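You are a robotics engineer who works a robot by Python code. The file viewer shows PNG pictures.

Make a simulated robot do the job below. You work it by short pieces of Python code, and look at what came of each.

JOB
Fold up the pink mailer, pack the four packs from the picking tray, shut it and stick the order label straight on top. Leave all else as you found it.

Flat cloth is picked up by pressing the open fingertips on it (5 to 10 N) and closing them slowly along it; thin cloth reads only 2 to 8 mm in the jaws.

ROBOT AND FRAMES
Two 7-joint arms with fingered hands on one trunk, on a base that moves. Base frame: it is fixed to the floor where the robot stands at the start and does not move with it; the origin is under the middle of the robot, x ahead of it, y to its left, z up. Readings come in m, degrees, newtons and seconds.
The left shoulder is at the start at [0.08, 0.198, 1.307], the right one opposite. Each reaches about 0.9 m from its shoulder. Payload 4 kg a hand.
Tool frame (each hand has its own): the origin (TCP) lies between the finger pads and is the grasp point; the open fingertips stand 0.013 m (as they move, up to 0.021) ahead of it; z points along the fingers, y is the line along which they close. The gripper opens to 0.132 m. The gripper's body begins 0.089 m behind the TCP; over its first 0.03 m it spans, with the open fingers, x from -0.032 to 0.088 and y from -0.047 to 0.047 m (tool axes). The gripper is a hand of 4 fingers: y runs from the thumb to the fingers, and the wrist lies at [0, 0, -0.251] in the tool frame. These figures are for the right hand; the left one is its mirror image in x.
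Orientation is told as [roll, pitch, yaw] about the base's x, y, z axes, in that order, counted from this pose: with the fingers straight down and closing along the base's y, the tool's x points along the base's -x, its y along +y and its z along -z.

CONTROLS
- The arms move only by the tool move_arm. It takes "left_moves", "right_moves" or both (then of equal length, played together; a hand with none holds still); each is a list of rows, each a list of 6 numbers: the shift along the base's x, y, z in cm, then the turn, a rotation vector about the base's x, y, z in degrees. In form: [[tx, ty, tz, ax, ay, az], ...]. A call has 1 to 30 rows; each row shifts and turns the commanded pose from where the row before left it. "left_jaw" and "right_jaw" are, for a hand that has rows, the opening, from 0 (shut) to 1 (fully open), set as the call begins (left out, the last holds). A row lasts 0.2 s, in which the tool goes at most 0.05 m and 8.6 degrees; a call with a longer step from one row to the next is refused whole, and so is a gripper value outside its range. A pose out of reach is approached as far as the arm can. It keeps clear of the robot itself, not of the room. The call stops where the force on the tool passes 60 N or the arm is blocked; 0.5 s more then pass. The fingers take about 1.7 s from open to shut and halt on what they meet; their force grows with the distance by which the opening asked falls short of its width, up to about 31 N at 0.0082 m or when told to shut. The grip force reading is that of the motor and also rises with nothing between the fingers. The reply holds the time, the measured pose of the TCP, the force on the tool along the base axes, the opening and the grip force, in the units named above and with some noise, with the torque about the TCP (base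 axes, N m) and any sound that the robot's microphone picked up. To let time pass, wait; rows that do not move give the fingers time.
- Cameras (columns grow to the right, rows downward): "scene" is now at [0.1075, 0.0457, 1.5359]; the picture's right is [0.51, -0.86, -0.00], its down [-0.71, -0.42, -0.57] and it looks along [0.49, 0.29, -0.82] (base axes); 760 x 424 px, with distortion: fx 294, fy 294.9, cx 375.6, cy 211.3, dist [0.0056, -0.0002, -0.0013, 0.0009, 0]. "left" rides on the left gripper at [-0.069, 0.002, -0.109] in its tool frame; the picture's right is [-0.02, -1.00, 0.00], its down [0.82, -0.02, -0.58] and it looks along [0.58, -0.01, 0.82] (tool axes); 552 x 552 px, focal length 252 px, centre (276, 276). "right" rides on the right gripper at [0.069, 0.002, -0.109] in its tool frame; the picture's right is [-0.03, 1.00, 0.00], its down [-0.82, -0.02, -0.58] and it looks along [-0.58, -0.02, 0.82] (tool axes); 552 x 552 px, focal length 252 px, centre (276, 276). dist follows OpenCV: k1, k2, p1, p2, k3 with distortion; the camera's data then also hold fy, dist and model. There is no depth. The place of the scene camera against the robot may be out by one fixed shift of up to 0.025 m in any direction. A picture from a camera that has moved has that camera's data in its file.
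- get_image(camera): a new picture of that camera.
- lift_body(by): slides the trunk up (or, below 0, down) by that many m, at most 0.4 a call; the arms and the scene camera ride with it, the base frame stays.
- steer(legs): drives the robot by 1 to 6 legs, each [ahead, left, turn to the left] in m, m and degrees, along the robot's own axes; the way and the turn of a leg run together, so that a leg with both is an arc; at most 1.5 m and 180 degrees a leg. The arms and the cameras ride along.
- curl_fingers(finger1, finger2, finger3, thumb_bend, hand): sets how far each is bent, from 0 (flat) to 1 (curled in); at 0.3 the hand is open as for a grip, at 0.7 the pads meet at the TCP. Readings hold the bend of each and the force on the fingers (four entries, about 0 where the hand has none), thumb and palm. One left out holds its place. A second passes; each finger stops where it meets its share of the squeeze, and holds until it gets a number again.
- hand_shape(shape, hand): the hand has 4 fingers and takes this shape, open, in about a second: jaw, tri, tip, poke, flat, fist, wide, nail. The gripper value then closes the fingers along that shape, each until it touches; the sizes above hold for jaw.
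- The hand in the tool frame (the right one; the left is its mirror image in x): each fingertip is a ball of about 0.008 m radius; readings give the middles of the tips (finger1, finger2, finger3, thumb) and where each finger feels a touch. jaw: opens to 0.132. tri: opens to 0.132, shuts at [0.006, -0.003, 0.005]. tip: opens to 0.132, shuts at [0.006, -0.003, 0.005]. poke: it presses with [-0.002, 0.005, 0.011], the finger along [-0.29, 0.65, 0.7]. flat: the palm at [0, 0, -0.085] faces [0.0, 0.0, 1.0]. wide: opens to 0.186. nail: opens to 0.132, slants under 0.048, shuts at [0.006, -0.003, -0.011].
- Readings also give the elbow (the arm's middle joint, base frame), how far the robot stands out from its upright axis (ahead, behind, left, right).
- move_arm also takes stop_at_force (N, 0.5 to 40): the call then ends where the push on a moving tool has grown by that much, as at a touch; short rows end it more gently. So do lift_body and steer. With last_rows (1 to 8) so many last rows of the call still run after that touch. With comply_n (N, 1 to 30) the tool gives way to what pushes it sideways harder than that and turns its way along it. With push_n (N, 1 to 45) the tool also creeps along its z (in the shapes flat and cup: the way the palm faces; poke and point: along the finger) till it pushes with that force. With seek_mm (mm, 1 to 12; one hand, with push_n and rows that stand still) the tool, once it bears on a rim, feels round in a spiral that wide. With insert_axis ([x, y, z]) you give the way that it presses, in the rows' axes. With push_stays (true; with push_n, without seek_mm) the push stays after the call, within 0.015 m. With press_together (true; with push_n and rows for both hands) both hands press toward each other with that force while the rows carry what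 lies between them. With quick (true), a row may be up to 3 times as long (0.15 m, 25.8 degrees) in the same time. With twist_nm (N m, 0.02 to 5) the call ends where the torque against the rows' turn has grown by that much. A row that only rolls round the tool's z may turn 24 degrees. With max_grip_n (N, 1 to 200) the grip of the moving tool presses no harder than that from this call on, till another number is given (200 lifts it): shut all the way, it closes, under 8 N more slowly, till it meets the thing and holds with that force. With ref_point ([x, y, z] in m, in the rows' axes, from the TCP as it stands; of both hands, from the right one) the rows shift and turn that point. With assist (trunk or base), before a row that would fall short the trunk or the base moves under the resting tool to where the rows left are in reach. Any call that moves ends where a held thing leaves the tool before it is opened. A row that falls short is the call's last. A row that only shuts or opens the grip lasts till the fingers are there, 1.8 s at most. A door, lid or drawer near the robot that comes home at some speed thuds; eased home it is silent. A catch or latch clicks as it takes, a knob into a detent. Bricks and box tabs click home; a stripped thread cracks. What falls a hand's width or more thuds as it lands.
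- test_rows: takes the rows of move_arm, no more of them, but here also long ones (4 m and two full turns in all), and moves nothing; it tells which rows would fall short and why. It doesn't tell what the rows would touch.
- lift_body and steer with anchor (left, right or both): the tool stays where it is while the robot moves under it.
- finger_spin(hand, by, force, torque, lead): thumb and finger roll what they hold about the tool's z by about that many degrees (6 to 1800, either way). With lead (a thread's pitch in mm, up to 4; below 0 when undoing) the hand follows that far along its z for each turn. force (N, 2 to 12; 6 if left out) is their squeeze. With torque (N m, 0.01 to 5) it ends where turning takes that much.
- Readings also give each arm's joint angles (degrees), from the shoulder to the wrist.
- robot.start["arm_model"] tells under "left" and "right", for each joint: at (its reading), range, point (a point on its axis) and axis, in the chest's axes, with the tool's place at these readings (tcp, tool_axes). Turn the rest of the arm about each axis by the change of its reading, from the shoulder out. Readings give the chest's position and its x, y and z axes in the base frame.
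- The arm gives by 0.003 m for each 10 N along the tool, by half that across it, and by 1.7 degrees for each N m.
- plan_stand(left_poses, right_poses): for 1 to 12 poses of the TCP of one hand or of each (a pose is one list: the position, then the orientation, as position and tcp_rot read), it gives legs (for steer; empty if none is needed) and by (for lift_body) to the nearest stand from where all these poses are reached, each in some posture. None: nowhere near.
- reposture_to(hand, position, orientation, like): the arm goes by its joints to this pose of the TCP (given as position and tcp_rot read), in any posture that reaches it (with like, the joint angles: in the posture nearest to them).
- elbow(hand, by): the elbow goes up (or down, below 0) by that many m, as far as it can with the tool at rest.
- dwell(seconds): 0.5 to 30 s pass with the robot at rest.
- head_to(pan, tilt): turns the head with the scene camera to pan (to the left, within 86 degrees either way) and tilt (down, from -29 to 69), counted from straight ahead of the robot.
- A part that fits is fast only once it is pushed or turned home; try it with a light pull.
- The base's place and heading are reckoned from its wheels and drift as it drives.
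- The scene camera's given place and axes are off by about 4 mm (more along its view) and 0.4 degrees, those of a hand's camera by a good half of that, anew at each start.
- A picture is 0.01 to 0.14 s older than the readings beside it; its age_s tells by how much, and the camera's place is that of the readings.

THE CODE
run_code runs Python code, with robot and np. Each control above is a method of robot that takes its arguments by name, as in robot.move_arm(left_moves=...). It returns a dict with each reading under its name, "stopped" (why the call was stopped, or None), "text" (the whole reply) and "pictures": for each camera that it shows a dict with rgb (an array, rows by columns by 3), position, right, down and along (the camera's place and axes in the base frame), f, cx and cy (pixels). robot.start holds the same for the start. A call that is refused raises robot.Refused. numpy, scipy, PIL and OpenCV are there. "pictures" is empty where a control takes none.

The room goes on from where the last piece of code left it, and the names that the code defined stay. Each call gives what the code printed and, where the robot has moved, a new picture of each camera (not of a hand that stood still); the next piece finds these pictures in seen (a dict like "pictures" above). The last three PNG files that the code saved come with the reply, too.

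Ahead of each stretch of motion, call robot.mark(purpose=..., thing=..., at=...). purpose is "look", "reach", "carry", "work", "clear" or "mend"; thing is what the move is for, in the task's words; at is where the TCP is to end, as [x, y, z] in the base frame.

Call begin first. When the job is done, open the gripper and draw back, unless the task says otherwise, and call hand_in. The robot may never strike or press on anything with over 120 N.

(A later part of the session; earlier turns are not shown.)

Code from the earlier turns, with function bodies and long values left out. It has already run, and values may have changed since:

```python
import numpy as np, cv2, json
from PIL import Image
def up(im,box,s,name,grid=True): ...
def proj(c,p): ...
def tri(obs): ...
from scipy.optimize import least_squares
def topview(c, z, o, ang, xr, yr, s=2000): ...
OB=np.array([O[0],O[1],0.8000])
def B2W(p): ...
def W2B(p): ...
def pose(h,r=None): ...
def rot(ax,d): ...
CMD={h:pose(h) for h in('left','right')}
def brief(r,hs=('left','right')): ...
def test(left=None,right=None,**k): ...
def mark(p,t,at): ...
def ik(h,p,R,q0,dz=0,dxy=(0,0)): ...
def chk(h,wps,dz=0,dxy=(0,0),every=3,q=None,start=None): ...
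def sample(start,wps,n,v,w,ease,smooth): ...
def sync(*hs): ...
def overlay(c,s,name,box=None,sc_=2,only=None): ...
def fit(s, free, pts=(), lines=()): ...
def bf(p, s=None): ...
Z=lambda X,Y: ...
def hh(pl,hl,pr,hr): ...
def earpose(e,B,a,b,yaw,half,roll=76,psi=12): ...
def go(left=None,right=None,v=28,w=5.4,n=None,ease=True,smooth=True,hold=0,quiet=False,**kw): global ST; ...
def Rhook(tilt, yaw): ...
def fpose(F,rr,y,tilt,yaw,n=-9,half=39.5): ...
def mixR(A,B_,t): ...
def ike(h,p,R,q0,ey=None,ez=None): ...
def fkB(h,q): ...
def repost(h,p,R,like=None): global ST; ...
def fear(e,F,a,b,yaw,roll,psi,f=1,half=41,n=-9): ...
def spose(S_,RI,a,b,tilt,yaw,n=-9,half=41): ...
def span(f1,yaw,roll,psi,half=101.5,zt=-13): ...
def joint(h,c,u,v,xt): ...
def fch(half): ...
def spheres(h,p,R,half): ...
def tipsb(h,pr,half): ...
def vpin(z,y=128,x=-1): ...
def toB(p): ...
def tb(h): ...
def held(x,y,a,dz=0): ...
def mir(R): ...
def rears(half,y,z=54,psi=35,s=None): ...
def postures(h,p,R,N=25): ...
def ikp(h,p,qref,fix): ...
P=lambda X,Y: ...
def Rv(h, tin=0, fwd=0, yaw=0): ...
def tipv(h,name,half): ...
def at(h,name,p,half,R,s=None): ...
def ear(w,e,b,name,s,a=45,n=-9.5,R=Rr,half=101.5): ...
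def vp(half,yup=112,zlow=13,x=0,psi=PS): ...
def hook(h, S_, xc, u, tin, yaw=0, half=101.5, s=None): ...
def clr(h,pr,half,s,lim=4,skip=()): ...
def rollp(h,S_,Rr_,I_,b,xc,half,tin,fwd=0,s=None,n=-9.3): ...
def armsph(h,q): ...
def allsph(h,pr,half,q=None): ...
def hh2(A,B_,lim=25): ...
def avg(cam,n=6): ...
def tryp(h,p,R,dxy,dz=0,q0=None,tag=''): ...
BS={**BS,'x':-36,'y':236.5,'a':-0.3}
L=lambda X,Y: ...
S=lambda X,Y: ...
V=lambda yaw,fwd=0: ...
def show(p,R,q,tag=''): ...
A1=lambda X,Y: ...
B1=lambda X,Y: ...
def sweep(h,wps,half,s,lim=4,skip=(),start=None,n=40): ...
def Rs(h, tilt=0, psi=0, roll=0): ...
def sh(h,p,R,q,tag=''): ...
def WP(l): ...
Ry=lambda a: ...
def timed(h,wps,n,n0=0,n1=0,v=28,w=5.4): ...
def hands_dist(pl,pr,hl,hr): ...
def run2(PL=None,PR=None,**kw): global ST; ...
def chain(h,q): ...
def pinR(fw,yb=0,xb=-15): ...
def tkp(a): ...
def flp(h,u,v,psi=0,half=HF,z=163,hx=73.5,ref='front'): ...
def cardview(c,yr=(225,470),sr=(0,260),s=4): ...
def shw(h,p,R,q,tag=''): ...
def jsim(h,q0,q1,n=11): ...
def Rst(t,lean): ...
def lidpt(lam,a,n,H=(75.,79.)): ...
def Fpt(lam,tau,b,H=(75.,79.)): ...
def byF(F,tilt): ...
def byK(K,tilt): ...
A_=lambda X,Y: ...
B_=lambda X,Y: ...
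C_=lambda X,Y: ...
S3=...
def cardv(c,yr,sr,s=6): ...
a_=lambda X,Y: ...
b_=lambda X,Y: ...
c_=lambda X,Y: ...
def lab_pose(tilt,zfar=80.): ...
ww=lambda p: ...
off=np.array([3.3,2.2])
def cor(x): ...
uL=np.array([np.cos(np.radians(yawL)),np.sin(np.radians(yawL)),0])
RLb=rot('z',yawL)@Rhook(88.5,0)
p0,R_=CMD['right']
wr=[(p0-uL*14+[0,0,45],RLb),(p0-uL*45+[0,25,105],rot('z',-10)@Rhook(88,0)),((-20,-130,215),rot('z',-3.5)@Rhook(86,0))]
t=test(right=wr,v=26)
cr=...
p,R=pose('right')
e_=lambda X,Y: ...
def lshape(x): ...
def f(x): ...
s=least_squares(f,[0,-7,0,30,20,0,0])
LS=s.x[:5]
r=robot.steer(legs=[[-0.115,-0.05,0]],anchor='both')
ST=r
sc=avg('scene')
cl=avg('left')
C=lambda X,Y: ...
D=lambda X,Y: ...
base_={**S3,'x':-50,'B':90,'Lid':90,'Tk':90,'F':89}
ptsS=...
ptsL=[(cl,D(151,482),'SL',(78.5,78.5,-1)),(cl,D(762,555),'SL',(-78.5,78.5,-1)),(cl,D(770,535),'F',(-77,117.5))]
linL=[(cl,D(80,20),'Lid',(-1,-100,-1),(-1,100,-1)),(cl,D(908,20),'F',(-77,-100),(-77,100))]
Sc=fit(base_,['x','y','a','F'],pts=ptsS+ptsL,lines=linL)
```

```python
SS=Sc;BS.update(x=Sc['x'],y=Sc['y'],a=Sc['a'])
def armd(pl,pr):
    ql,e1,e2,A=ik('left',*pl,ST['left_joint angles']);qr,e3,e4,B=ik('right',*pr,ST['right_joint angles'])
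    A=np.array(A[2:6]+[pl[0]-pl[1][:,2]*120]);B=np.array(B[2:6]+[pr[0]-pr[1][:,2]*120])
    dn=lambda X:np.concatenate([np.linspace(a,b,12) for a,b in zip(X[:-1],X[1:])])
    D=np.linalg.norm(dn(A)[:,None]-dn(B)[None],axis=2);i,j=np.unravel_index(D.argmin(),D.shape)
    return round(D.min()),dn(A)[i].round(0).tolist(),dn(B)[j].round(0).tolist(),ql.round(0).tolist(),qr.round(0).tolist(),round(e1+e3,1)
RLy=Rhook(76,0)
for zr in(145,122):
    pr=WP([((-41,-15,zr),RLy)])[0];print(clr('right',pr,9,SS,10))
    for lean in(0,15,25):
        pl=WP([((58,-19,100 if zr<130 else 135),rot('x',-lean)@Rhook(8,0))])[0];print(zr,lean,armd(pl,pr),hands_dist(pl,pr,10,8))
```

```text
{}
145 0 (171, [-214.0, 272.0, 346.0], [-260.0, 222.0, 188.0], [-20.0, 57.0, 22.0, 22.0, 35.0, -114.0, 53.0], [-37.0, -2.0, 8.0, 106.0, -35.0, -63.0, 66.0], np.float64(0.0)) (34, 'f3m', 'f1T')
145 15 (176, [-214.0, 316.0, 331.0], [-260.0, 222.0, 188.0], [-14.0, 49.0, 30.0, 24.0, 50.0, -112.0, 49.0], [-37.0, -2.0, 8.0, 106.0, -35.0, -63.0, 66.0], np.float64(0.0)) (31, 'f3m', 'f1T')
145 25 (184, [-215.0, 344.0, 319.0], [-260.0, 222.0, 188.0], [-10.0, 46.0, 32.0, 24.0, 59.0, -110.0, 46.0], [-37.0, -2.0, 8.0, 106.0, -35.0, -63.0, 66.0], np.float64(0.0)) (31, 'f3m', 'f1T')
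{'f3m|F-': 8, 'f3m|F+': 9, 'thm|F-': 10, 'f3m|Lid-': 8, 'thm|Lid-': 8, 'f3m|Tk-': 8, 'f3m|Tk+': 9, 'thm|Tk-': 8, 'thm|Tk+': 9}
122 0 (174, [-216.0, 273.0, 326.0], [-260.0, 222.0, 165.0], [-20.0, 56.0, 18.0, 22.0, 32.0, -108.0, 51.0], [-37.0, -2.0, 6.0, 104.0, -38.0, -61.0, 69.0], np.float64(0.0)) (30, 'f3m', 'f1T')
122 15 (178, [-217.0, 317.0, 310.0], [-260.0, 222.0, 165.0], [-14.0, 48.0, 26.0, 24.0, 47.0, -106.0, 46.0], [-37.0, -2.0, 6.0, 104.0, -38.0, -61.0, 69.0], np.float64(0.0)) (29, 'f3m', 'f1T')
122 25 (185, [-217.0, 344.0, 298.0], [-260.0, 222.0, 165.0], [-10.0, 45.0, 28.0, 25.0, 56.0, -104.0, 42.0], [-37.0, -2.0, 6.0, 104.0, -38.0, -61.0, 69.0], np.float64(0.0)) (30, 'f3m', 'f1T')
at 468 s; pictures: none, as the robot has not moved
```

```python
RLp=Rhook(8,0)
wr=WP([((-10,-200,205),Rhook(82,0)),((-34,-70,178),Rhook(78,0)),((-37.5,-17,153),RLy),((-37.5,-15,142),RLy)])
wl=WP([((30,80,158),Rhook(11,0)),((68,0,140),RLp),((68,-12,135),RLp)])
q=chk('right',wr,every=3)
n=18;a=sample(CMD['left'],wl,n,28,5.4,True,True);b=sample(CMD['right'],wr,n,28,5.4,True,True)
print([armd(x,y)[0] for x,y in zip(a[::3],b[::3])],min(hands_dist(x,y,12,8) for x,y in zip(a,b)))
print([round(float((p+R@lshape(LS)['fl'])[2])) for p,R in b])
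t=test(left=wl,right=wr,v=26)
if 'every row' in t['text']:
    mark('carry','order label',wr[-1][0])
    r=go(left=wl,right=wr,v=26,hold=1,left_jaw=6/186)
    cl=avg('left');sc=avg('scene');cr=avg('right');up(cl['rgb'],(0,0,552,552),1.8,'a.png');up(cr['rgb'],(110,100,390,360),3.5,'b.png');up(sc['rgb'],(310,120,440,230),8,'c.png')
```

```text
0 [ -30. -107.  215.] [ 19.  -6.  17. 105.  38. -40. -14.]  elb [-553.    3.  129.] wr [-280.  -91.  235.]
3 [-54. -38. 211.] [  8. -13.  19. 112.  17. -40.   4.]  elb [-587.   18.  127.] wr [-303.  -21.  239.]
6 [-70.  33. 204.] [ -6. -15.  19. 115.  -5. -44.  26.]  elb [-601.   21.  126.] wr [-318.   50.  240.]
9 [-80. 105. 191.] [-20. -14.  18. 114. -21. -52.  44.]  elb [-595.   24.  125.] wr [-326.  122.  237.]
12 [-83. 177. 171.] [-32.  -8.  16. 108. -30. -61.  59.]  elb [-573.   40.  126.] wr [-327.  194.  227.]
14 [-83. 210. 142.] [-37.  -4.  13. 102. -35. -62.  66.]  elb [-565.   49.  126.] wr [-326.  227.  203.]
[391, 390, 343, 272, 206, 173] (34, 'thm', 'f1T')
[180, 179, 177, 175, 172, 169, 166, 163, 159, 155, 149, 143, 136, 128, 120, 108, 97, 90]
17 rows: every row is in reach
left fingertips at the last pose, as now bent (base frame): [[0.438, 0.571, 0.932], [0.428, 0.606, 0.932], [0.405, 0.6, 0.928], [0.415, 0.565, 0.928]]
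right fingertips at the last pose, as now bent (base frame): [[0.321, 0.576, 0.948], [0.329, 0.54, 0.948], [0.327, 0.54, 0.937], [0.318, 0.575, 0.938]]
t 471.3 stopped: None
  left p [ 24.  205.6 135. ] z [ 0.14 -0.01 -0.99] y [ 0.99 -0.07  0.14] F [0.4 4.5 0.9] M [-0.09  0.01 -0.12] gap 0.005 ff [0.1, 0.0, 0.0, 0.0, 4.6, 0.0] q [-19.3, 61.0, 20.0, 16.5, 33.0, -109.0, 50.4]
  right p [-83.9 209.6 141.6] z [ 0.97 -0.08 -0.24] y [ 0.24 -0.01  0.97] F [-0.8 -4.5 -0.9] M [ 0.02  0.02 -0.37] gap 0.0 ff [10.6, 10.0, 13.3, 0.1, 7.9, 0.0] q [-37.3, -6.3, 16.9, 100.4, -36.4, -63.4, 67.5]
  > left_touch: [-, -, -, [-0.024, -0.025, -0.0126]]
  > right_touch: [[0.0168, 0.0032, 0.0049], [-0.0182, -0.0009, 0.0028], [-0.0174, -0.0023, 0.0036], [0.0188, 0.0021, 0.0046]]
  > left joints allow a turn about the tool's z of: [220.0, -120.0]
  > right joints allow a turn about the tool's z of: [100.0, -240.0]
  > stops so far: 2
at 471 s; pictures: scene, right, left, a.png, b.png, c.png
```

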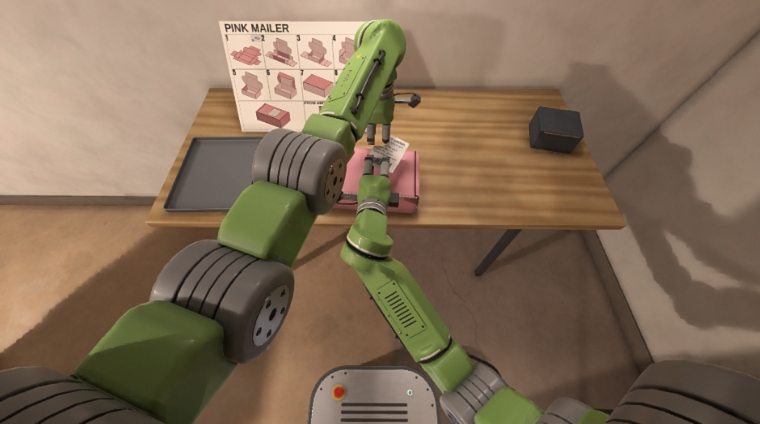

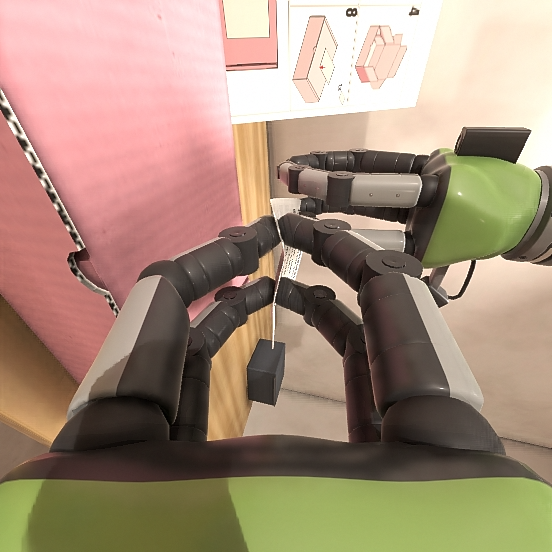

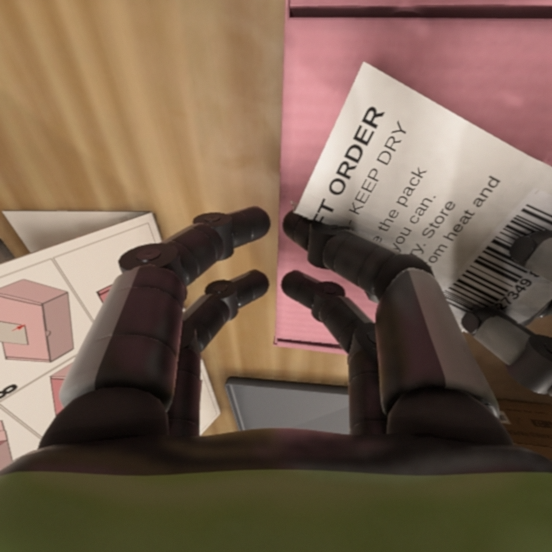

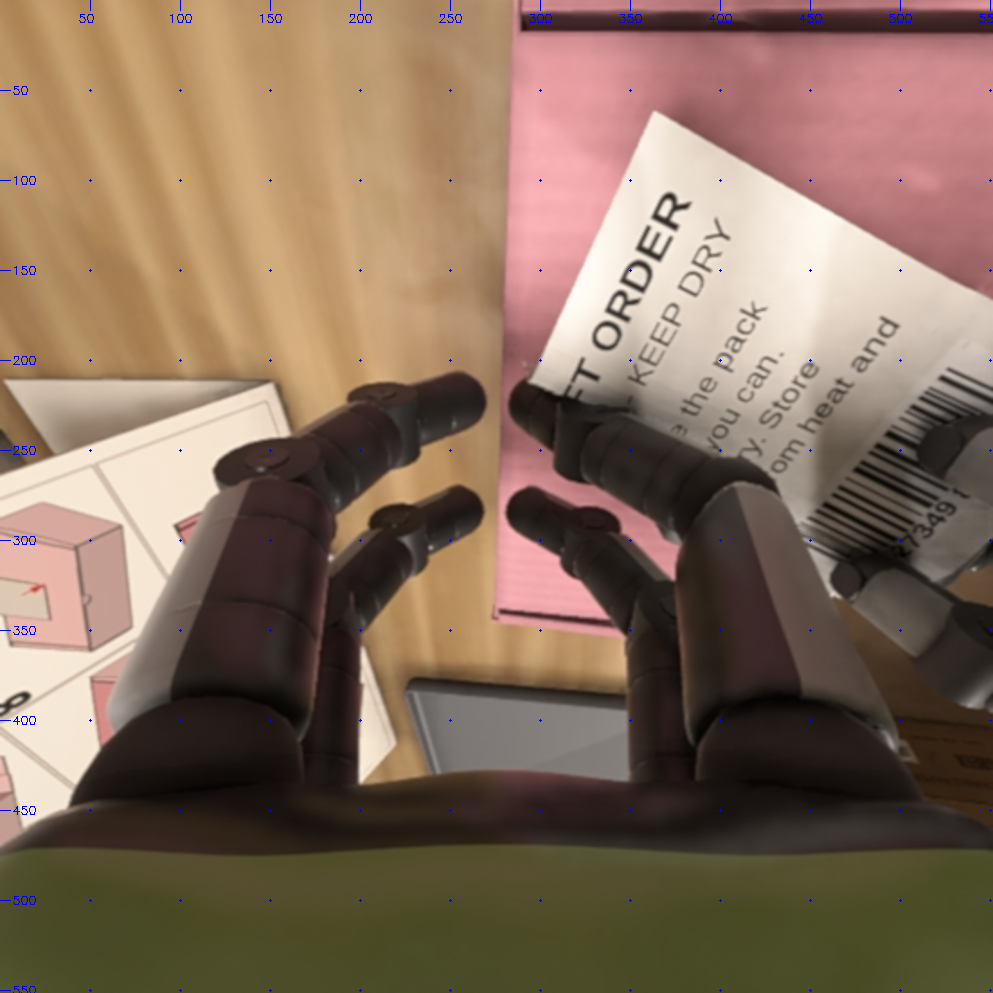

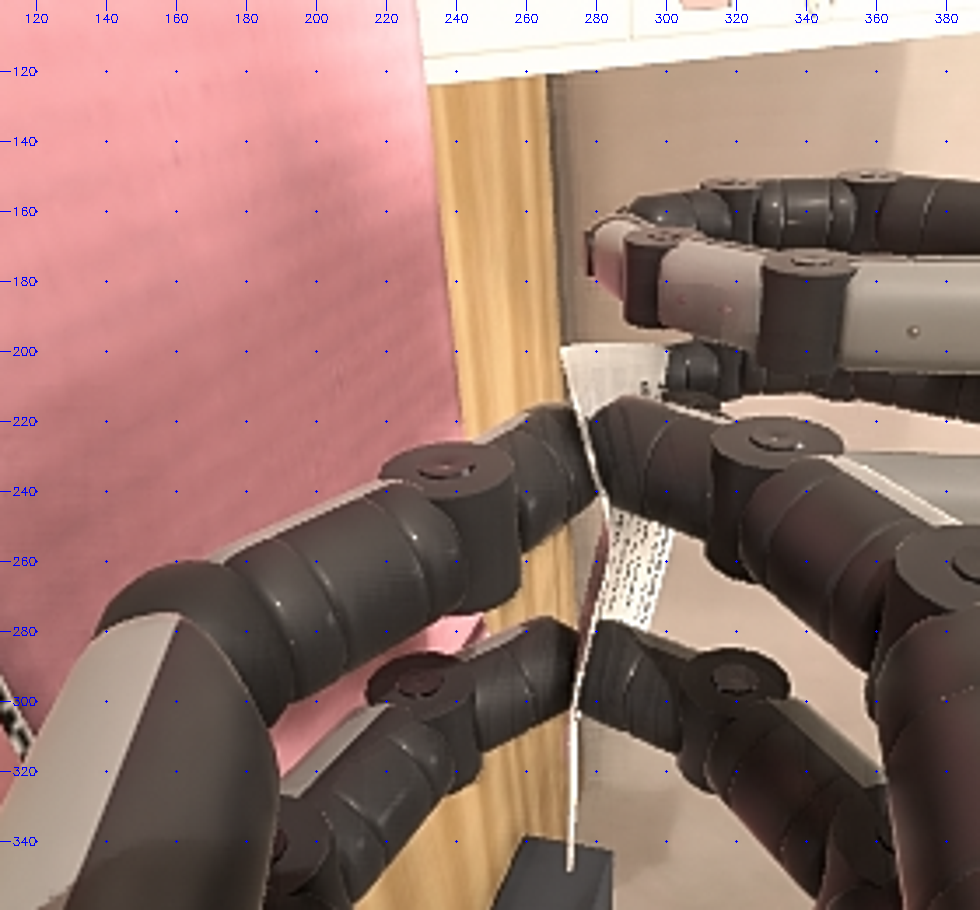

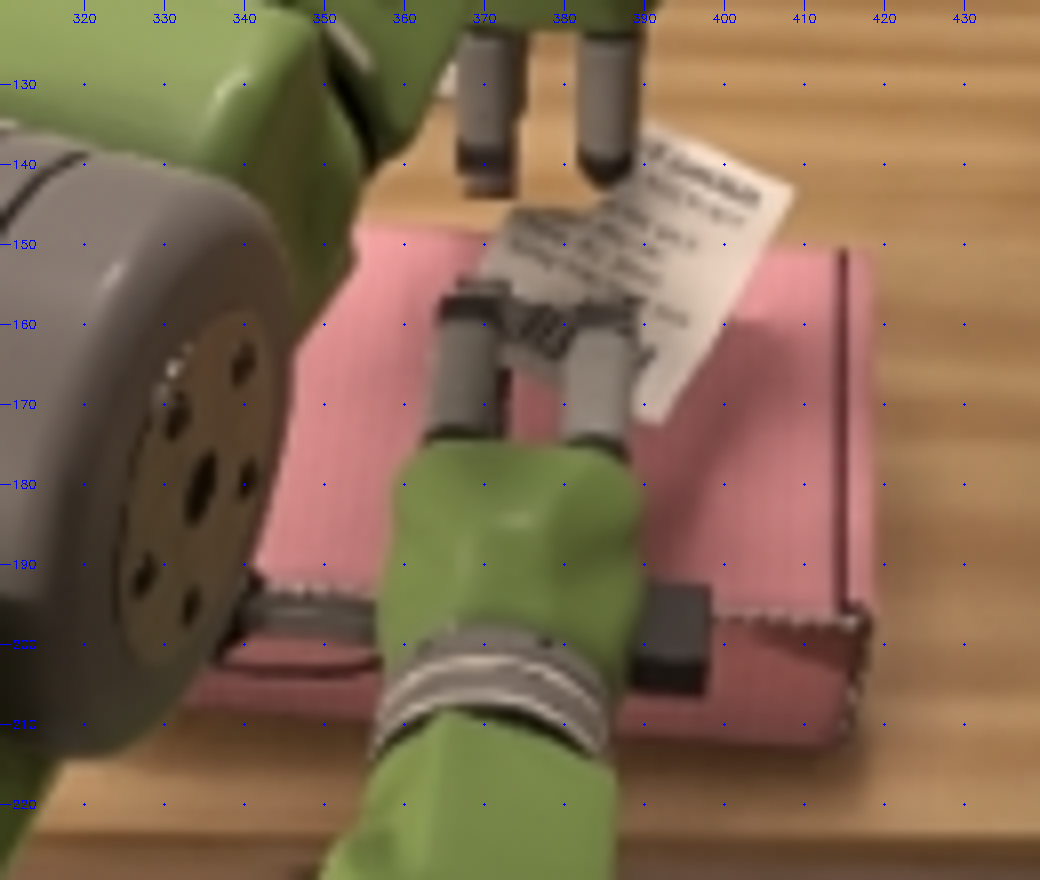

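```python
mark('mend','order label',bf((78,18,150)))
r=go(left=WP([((70,4,137),RLp),((78,18,152),RLp)]),v=7,hold=1);brief(r,('right',))
cl=avg('left');sc=avg('scene');cr=avg('right');up(cl['rgb'],(252,0,552,340),3,'a.png');up(cr['rgb'],(180,130,340,370),4,'b.png');up(sc['rgb'],(350,120,425,185),14,'c.png')
```

```text
t 473.8 stopped: None
  left p [ 33.9 231.9 152.5] z [ 0.14 -0.01 -0.99] y [ 0.99 -0.07  0.14] F [ 0.2 -0.2 -0.1] M [-0.01  0.01 -0.02] gap 0.006 ff [0.0, 0.0, 0.0, 0.0, 0.0, 0.0] q [-16.6, 62.7, 20.4, 15.6, 34.1, -110.5, 48.5]
  > right_touch: [[0.0181, 0.0014, 0.0042], [-0.0181, -0.0001, 0.0029], [-0.0174, -0.001, 0.0038], [0.0192, 0.0015, 0.0041]]
  > left joints allow a turn about the tool's z of: [220.0, -120.0]
  > stops so far: 2
t 473.8 stopped: None
  right p [-83.3 209.8 144. ] z [ 0.97 -0.07 -0.24] y [ 0.24 -0.01  0.97] F [0.6 0.2 0.2] M [ 0.   -0.02 -0.02] gap 0.0 ff [12.3, 8.8, 9.0, 0.1, 12.2, 0.0] q [-37.0, -6.5, 17.0, 100.7, -35.8, -62.5, 66.5]
  > right_touch: [[0.0181, 0.0014, 0.0042], [-0.0181, -0.0001, 0.0029], [-0.0174, -0.001, 0.0038], [0.0192, 0.0015, 0.0041]]
  > left joints allow a turn about the tool's z of: [220.0, -120.0]
  > stops so far: 2
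at 474 s; pictures: scene, left, a.png, b.png, c.png
```

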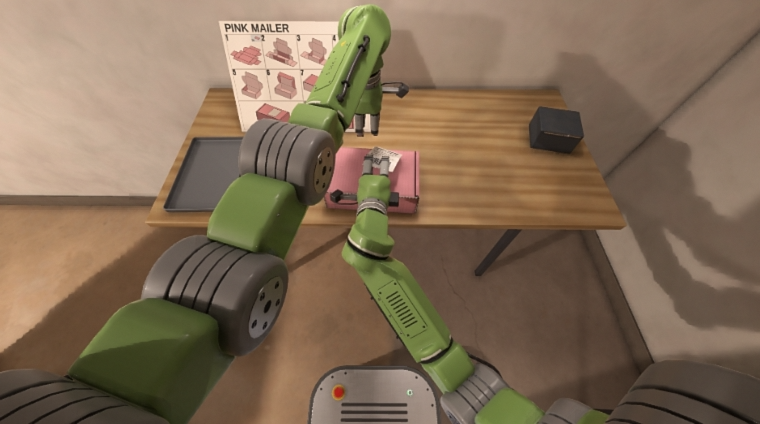

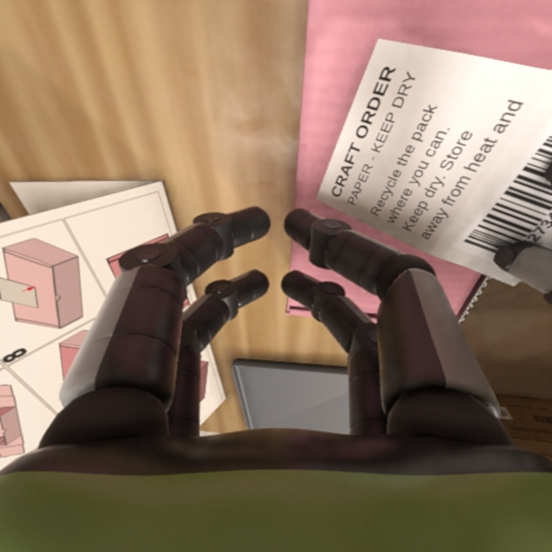

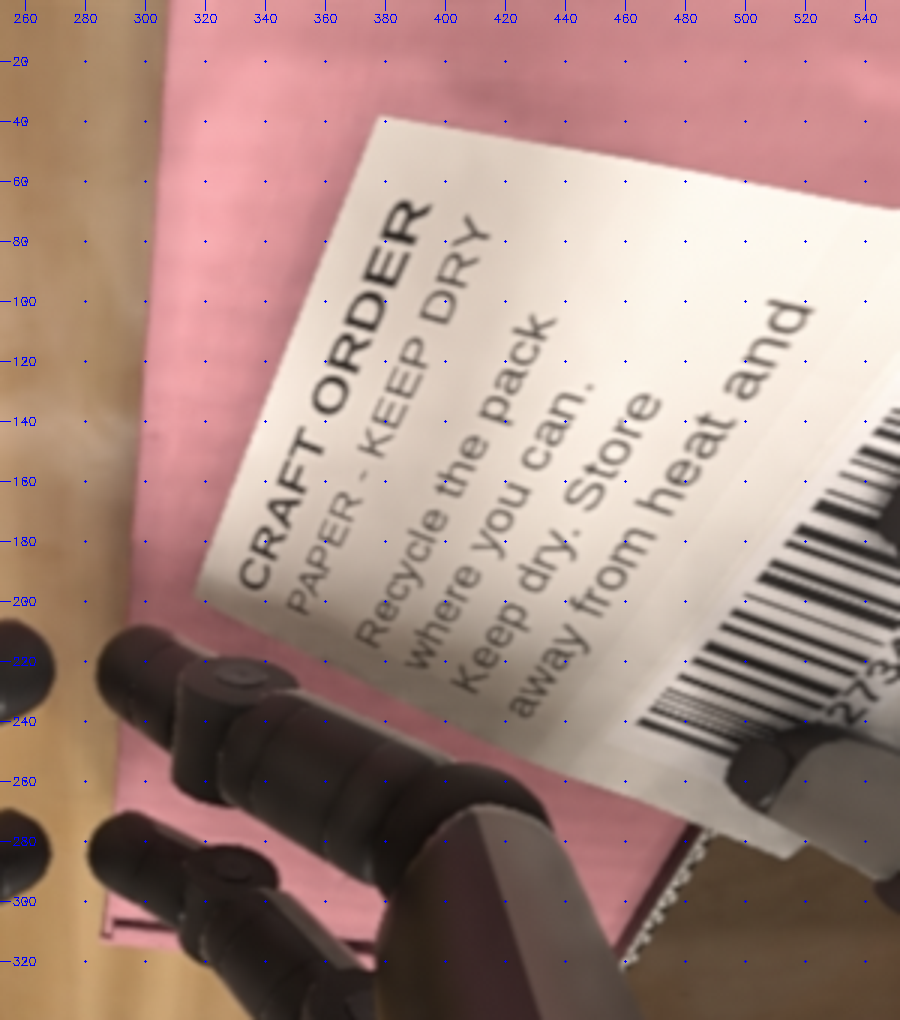

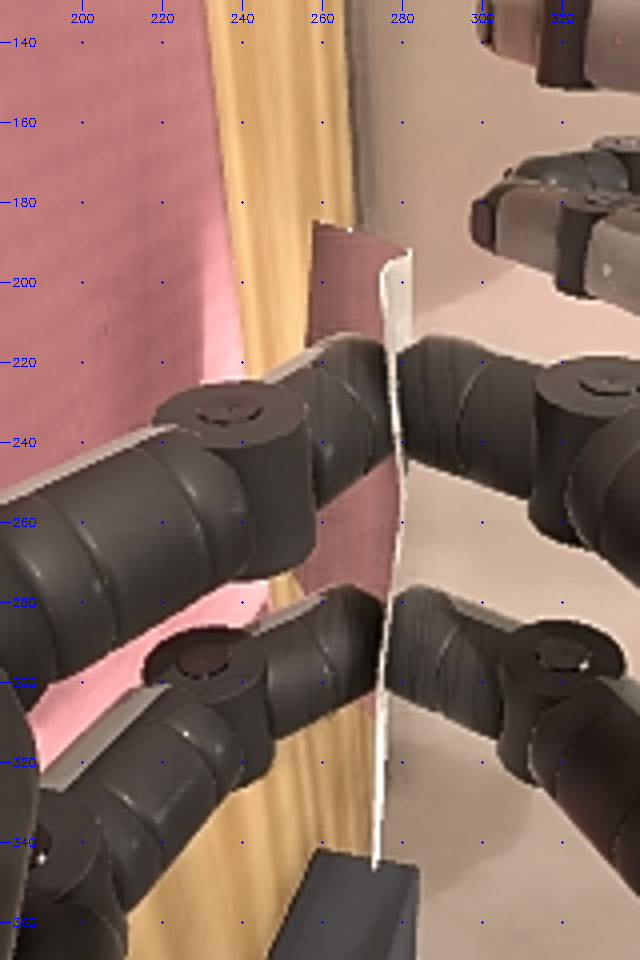

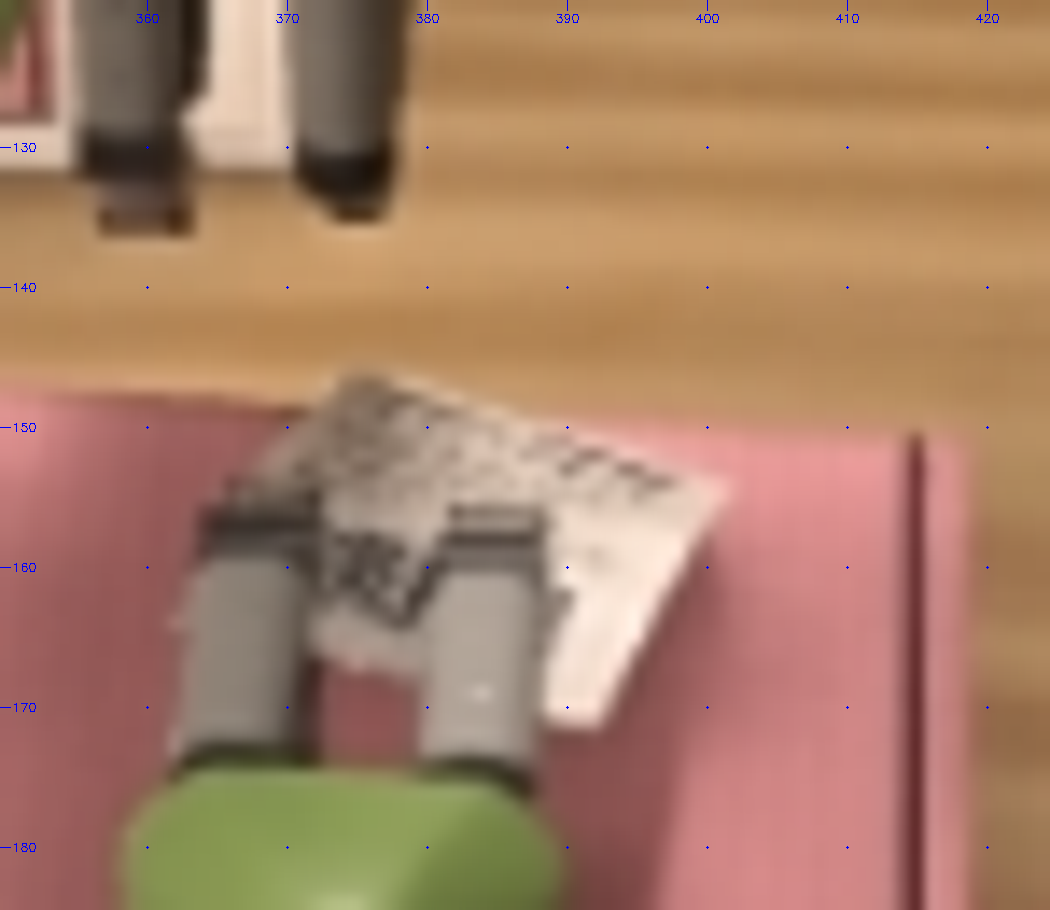

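```python
offL=np.array([1.,-0.5]);offS=np.array([0.7,0.])
def tri_(o):
    p,e=tri(o);return toB(W2B(p)),e
o={'fl':[(cl,*(np.array([316.2,199.])-offL)),(cr,*(np.array([257.7,184.5])-off)),(sc,*(np.array([374.5,146])-offS))],'fr':[(cl,*(np.array([377.5,38])-offL)),(sc,*(np.array([402,154])-offS))],
'nl':[(cl,*(np.array([514,286])-offL)),(sc,*(np.array([361.3,164])-offS))],'nr':[(cr,*(np.array([273,347])-off)),(sc,*(np.array([392.3,171.5])-offS))]}
Q={}
for k,v in o.items(): Q[k],e=tri_(v);print(k,Q[k].round(1),e)
d=Q['fl']-Q['fr'];print('far edge',np.linalg.norm(d).round(1),np.degrees(np.arctan2(-d[0],d[1])).round(1),np.degrees(np.arcsin(d[2]/np.linalg.norm(d))).round(1))
d=Q['nl']-Q['nr'];print('near edge',np.linalg.norm(d).round(1),np.degrees(np.arctan2(-d[0],d[1])).round(1),np.degrees(np.arcsin(d[2]/np.linalg.norm(d))).round(1))
print(np.linalg.norm(Q['fl']-Q['nl']),np.linalg.norm(Q['fr']-Q['nr']));tb('right')
overlay(cl,SS,'a.png',None,1.6,only=('Lid','S','F'))
```

```text
fl [ 61.   -0.5 101.6] [0.0009, 0.0018, 0.0027]
fr [ 41.7 -74.3  99.9] [0.0016, 0.0016]
nl [-40.5  23.1 145.2] [0.0024, 0.0024]
nr [-59.3 -49.8 145.5] [0.0019, 0.0019]
far edge 76.3 -14.6 1.2
near edge 75.3 -14.4 -0.2
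112.94921216872555 113.47036963472638
  f1 [-32.5   3.1 150. ] [-33.8   3.1 144.3]
  f2 [-34.2 -32.6 147.1] [-35.5 -33.1 143.3]
  f3 [-36.1 -32.7 137.2] [-34.8 -32.4 142.2]
  th [-35.1   3.3 140.1] [-33.9   4.2 144.4]
at 474 s; pictures: a.png
```

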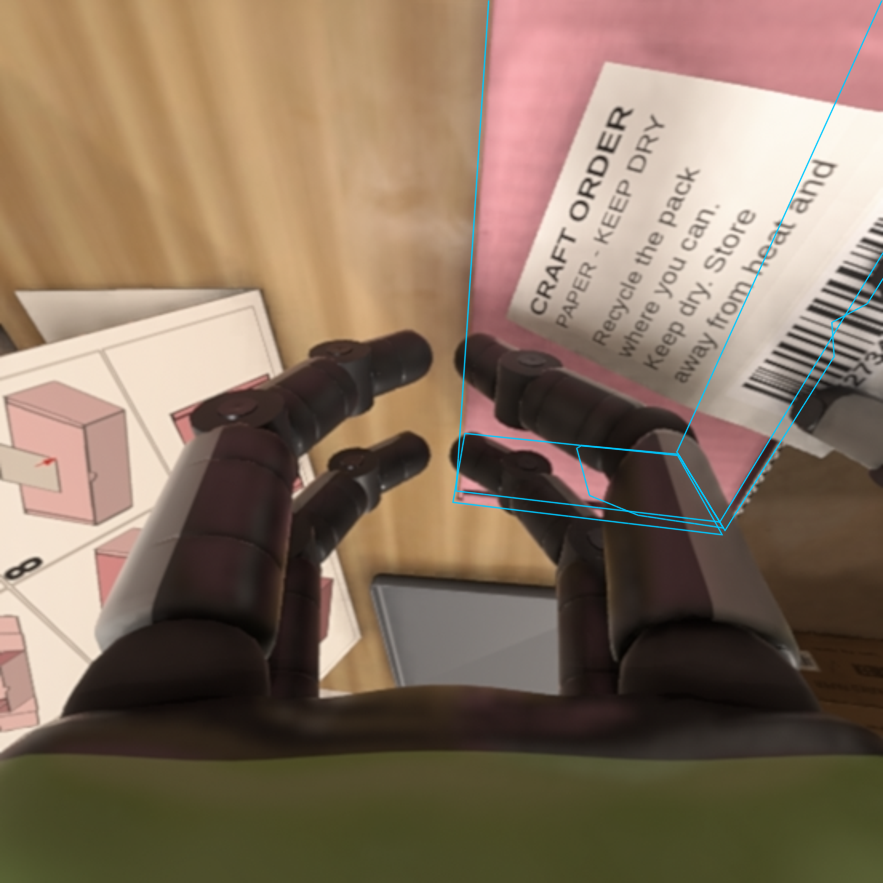

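```python
p0,R0_=CMD['right'];pm,Rm=pose('right');pB=toB(p0);RB0=rot('z',-BS['a'])@R0_
fc=(Q['fl']+Q['fr'])/2;Rz=rot('z',14.5)
tgt=np.array([58.5,-19,93.]);pn=tgt+Rz@(pB-fc);Rn=Rz@RB0;print(pn.round(1))
wr=WP([(pn,Rn)]);print(armd(CMD['left'],wr[0]),hands_dist(CMD['left'],wr[0],11,8))
mark('mend','order label',wr[0][0])
r=go(right=wr,v=8,w=3,hold=2)
cl=avg('left');sc=avg('scene');cr=avg('right');up(cl['rgb'],(252,0,552,340),3,'a.png');up(cr['rgb'],(180,130,340,370),4,'b.png');up(sc['rgb'],(350,120,425,185),14,'c.png')
```

```text
[-33.1 -19.5 134.3]
(234, [-197.0, 295.0, 371.0], [-227.0, 177.0, 172.0], [-16.0, 63.0, 19.0, 16.0, 34.0, -110.0, 48.0], [-26.0, -12.0, 18.0, 104.0, -15.0, -43.0, 36.0], np.float64(0.0)) (61, 'thm', 'f1d')
t 476.3 stopped: None
  right p [-79.7 205.  134.6] z [ 0.95  0.18 -0.24] y [0.24 0.05 0.97] F [-0.6 -0.8  0. ] M [-0.   -0.03 -0.01] gap 0.0 ff [11.9, 8.7, 8.8, 0.0, 11.5, 0.0] q [-26.3, -12.9, 19.1, 103.6, -14.6, -43.1, 35.9]
  > left_mean force: [0.07, 0.11, -0.51]
  > right_mean force: [0.15, -0.16, 0.26]
  > right_touch: [[0.0178, 0.0027, 0.0041], [-0.0179, -0.0001, 0.0037], [-0.0176, -0.0012, 0.0031], [0.0197, 0.0008, 0.0043]]
  > right joints allow a turn about the tool's z of: [130.0, -210.0]
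  > stops so far: 2
at 476 s; pictures: scene, right, a.png, b.png, c.png
```

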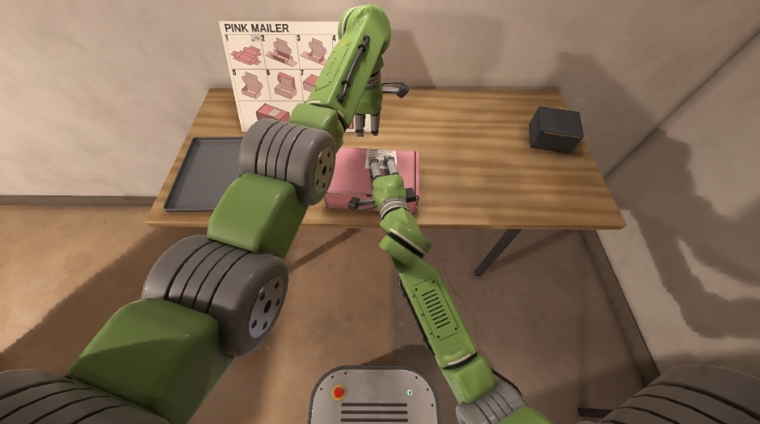

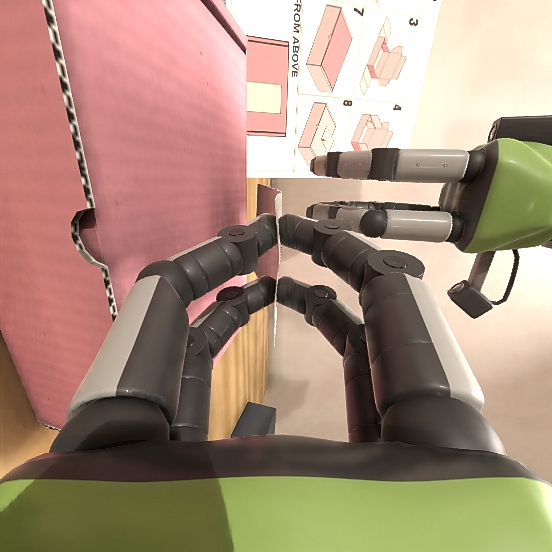

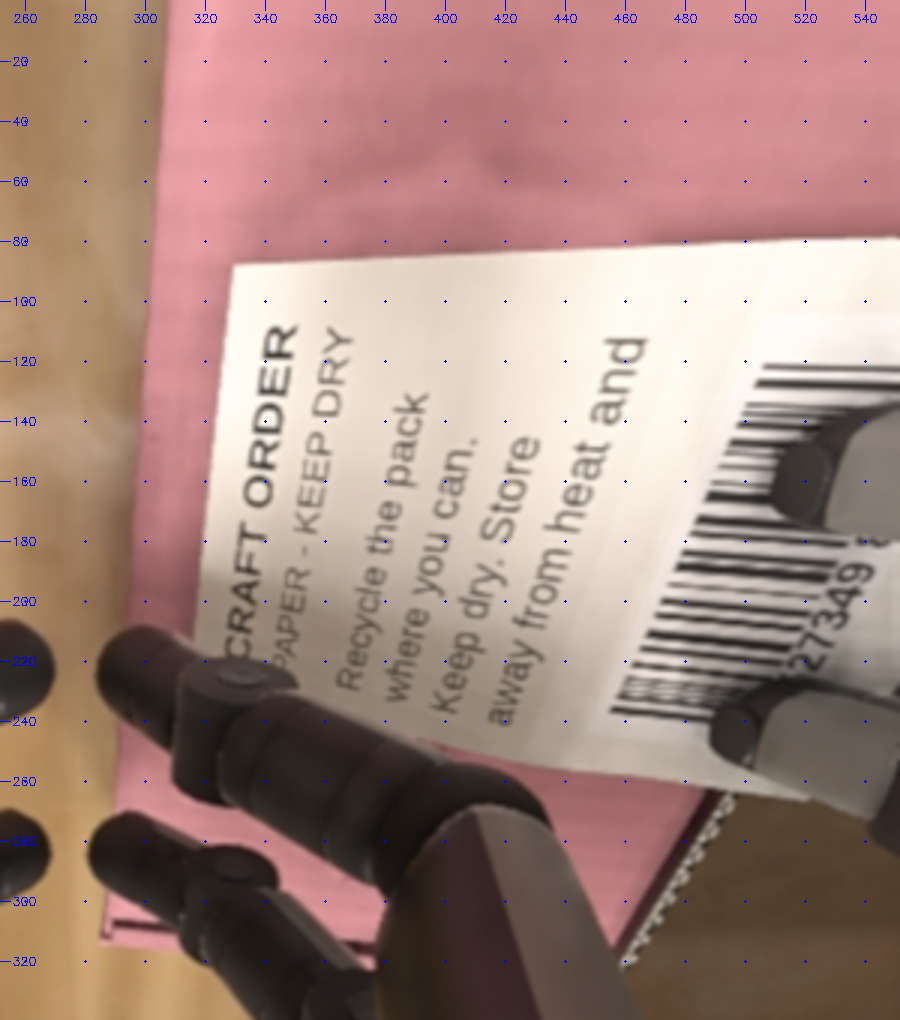

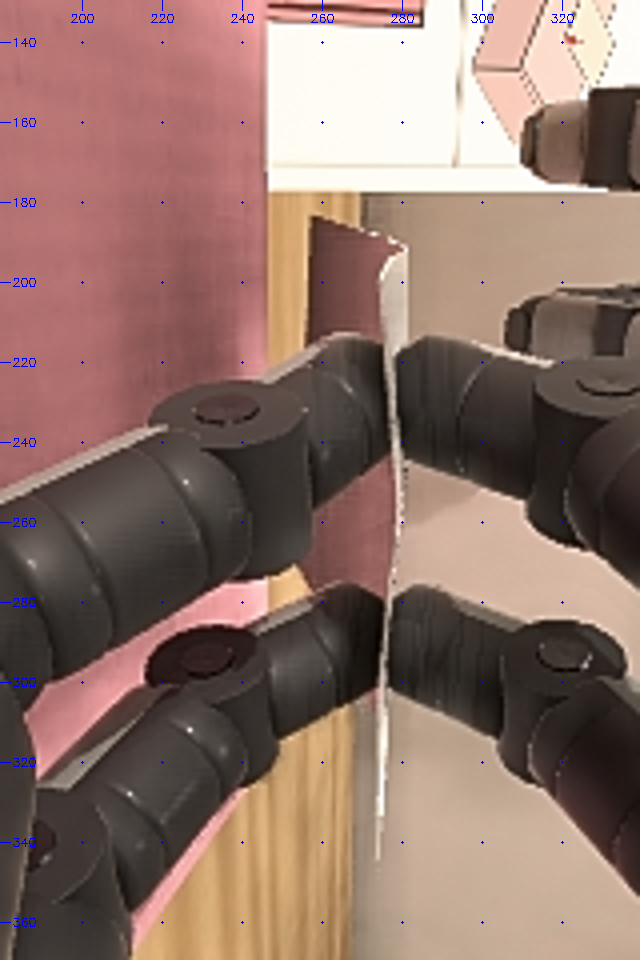

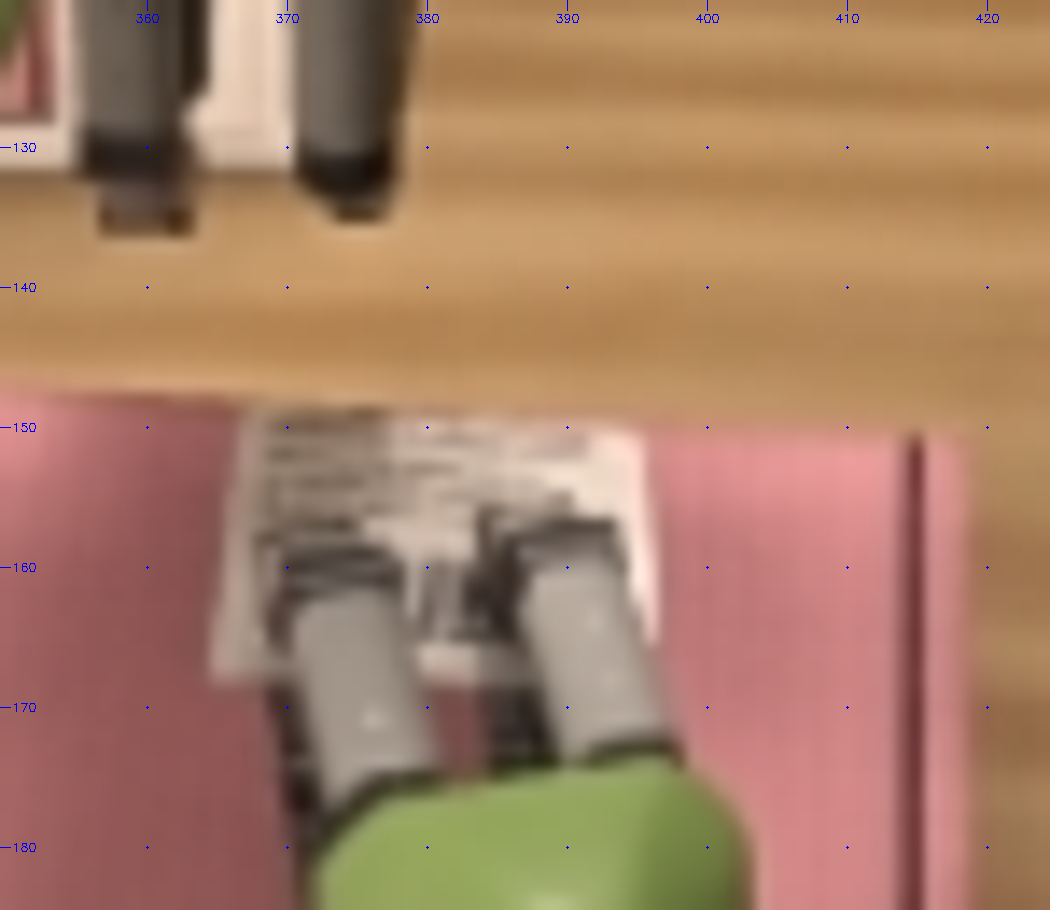

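```python
cl=avg('left');cr=avg('right');sc=avg('scene')
up(cl['rgb'],(0,0,552,552),1.8,'a.png');up(cr['rgb'],(0,0,552,552),1.8,'b.png');up(sc['rgb'],(200,60,560,360),3,'c.png')
print(off,offL,offS)
```

```text
[3.3 2.2] [ 1.  -0.5] [0.7 0. ]
at 476 s; pictures: a.png, b.png, c.png
```

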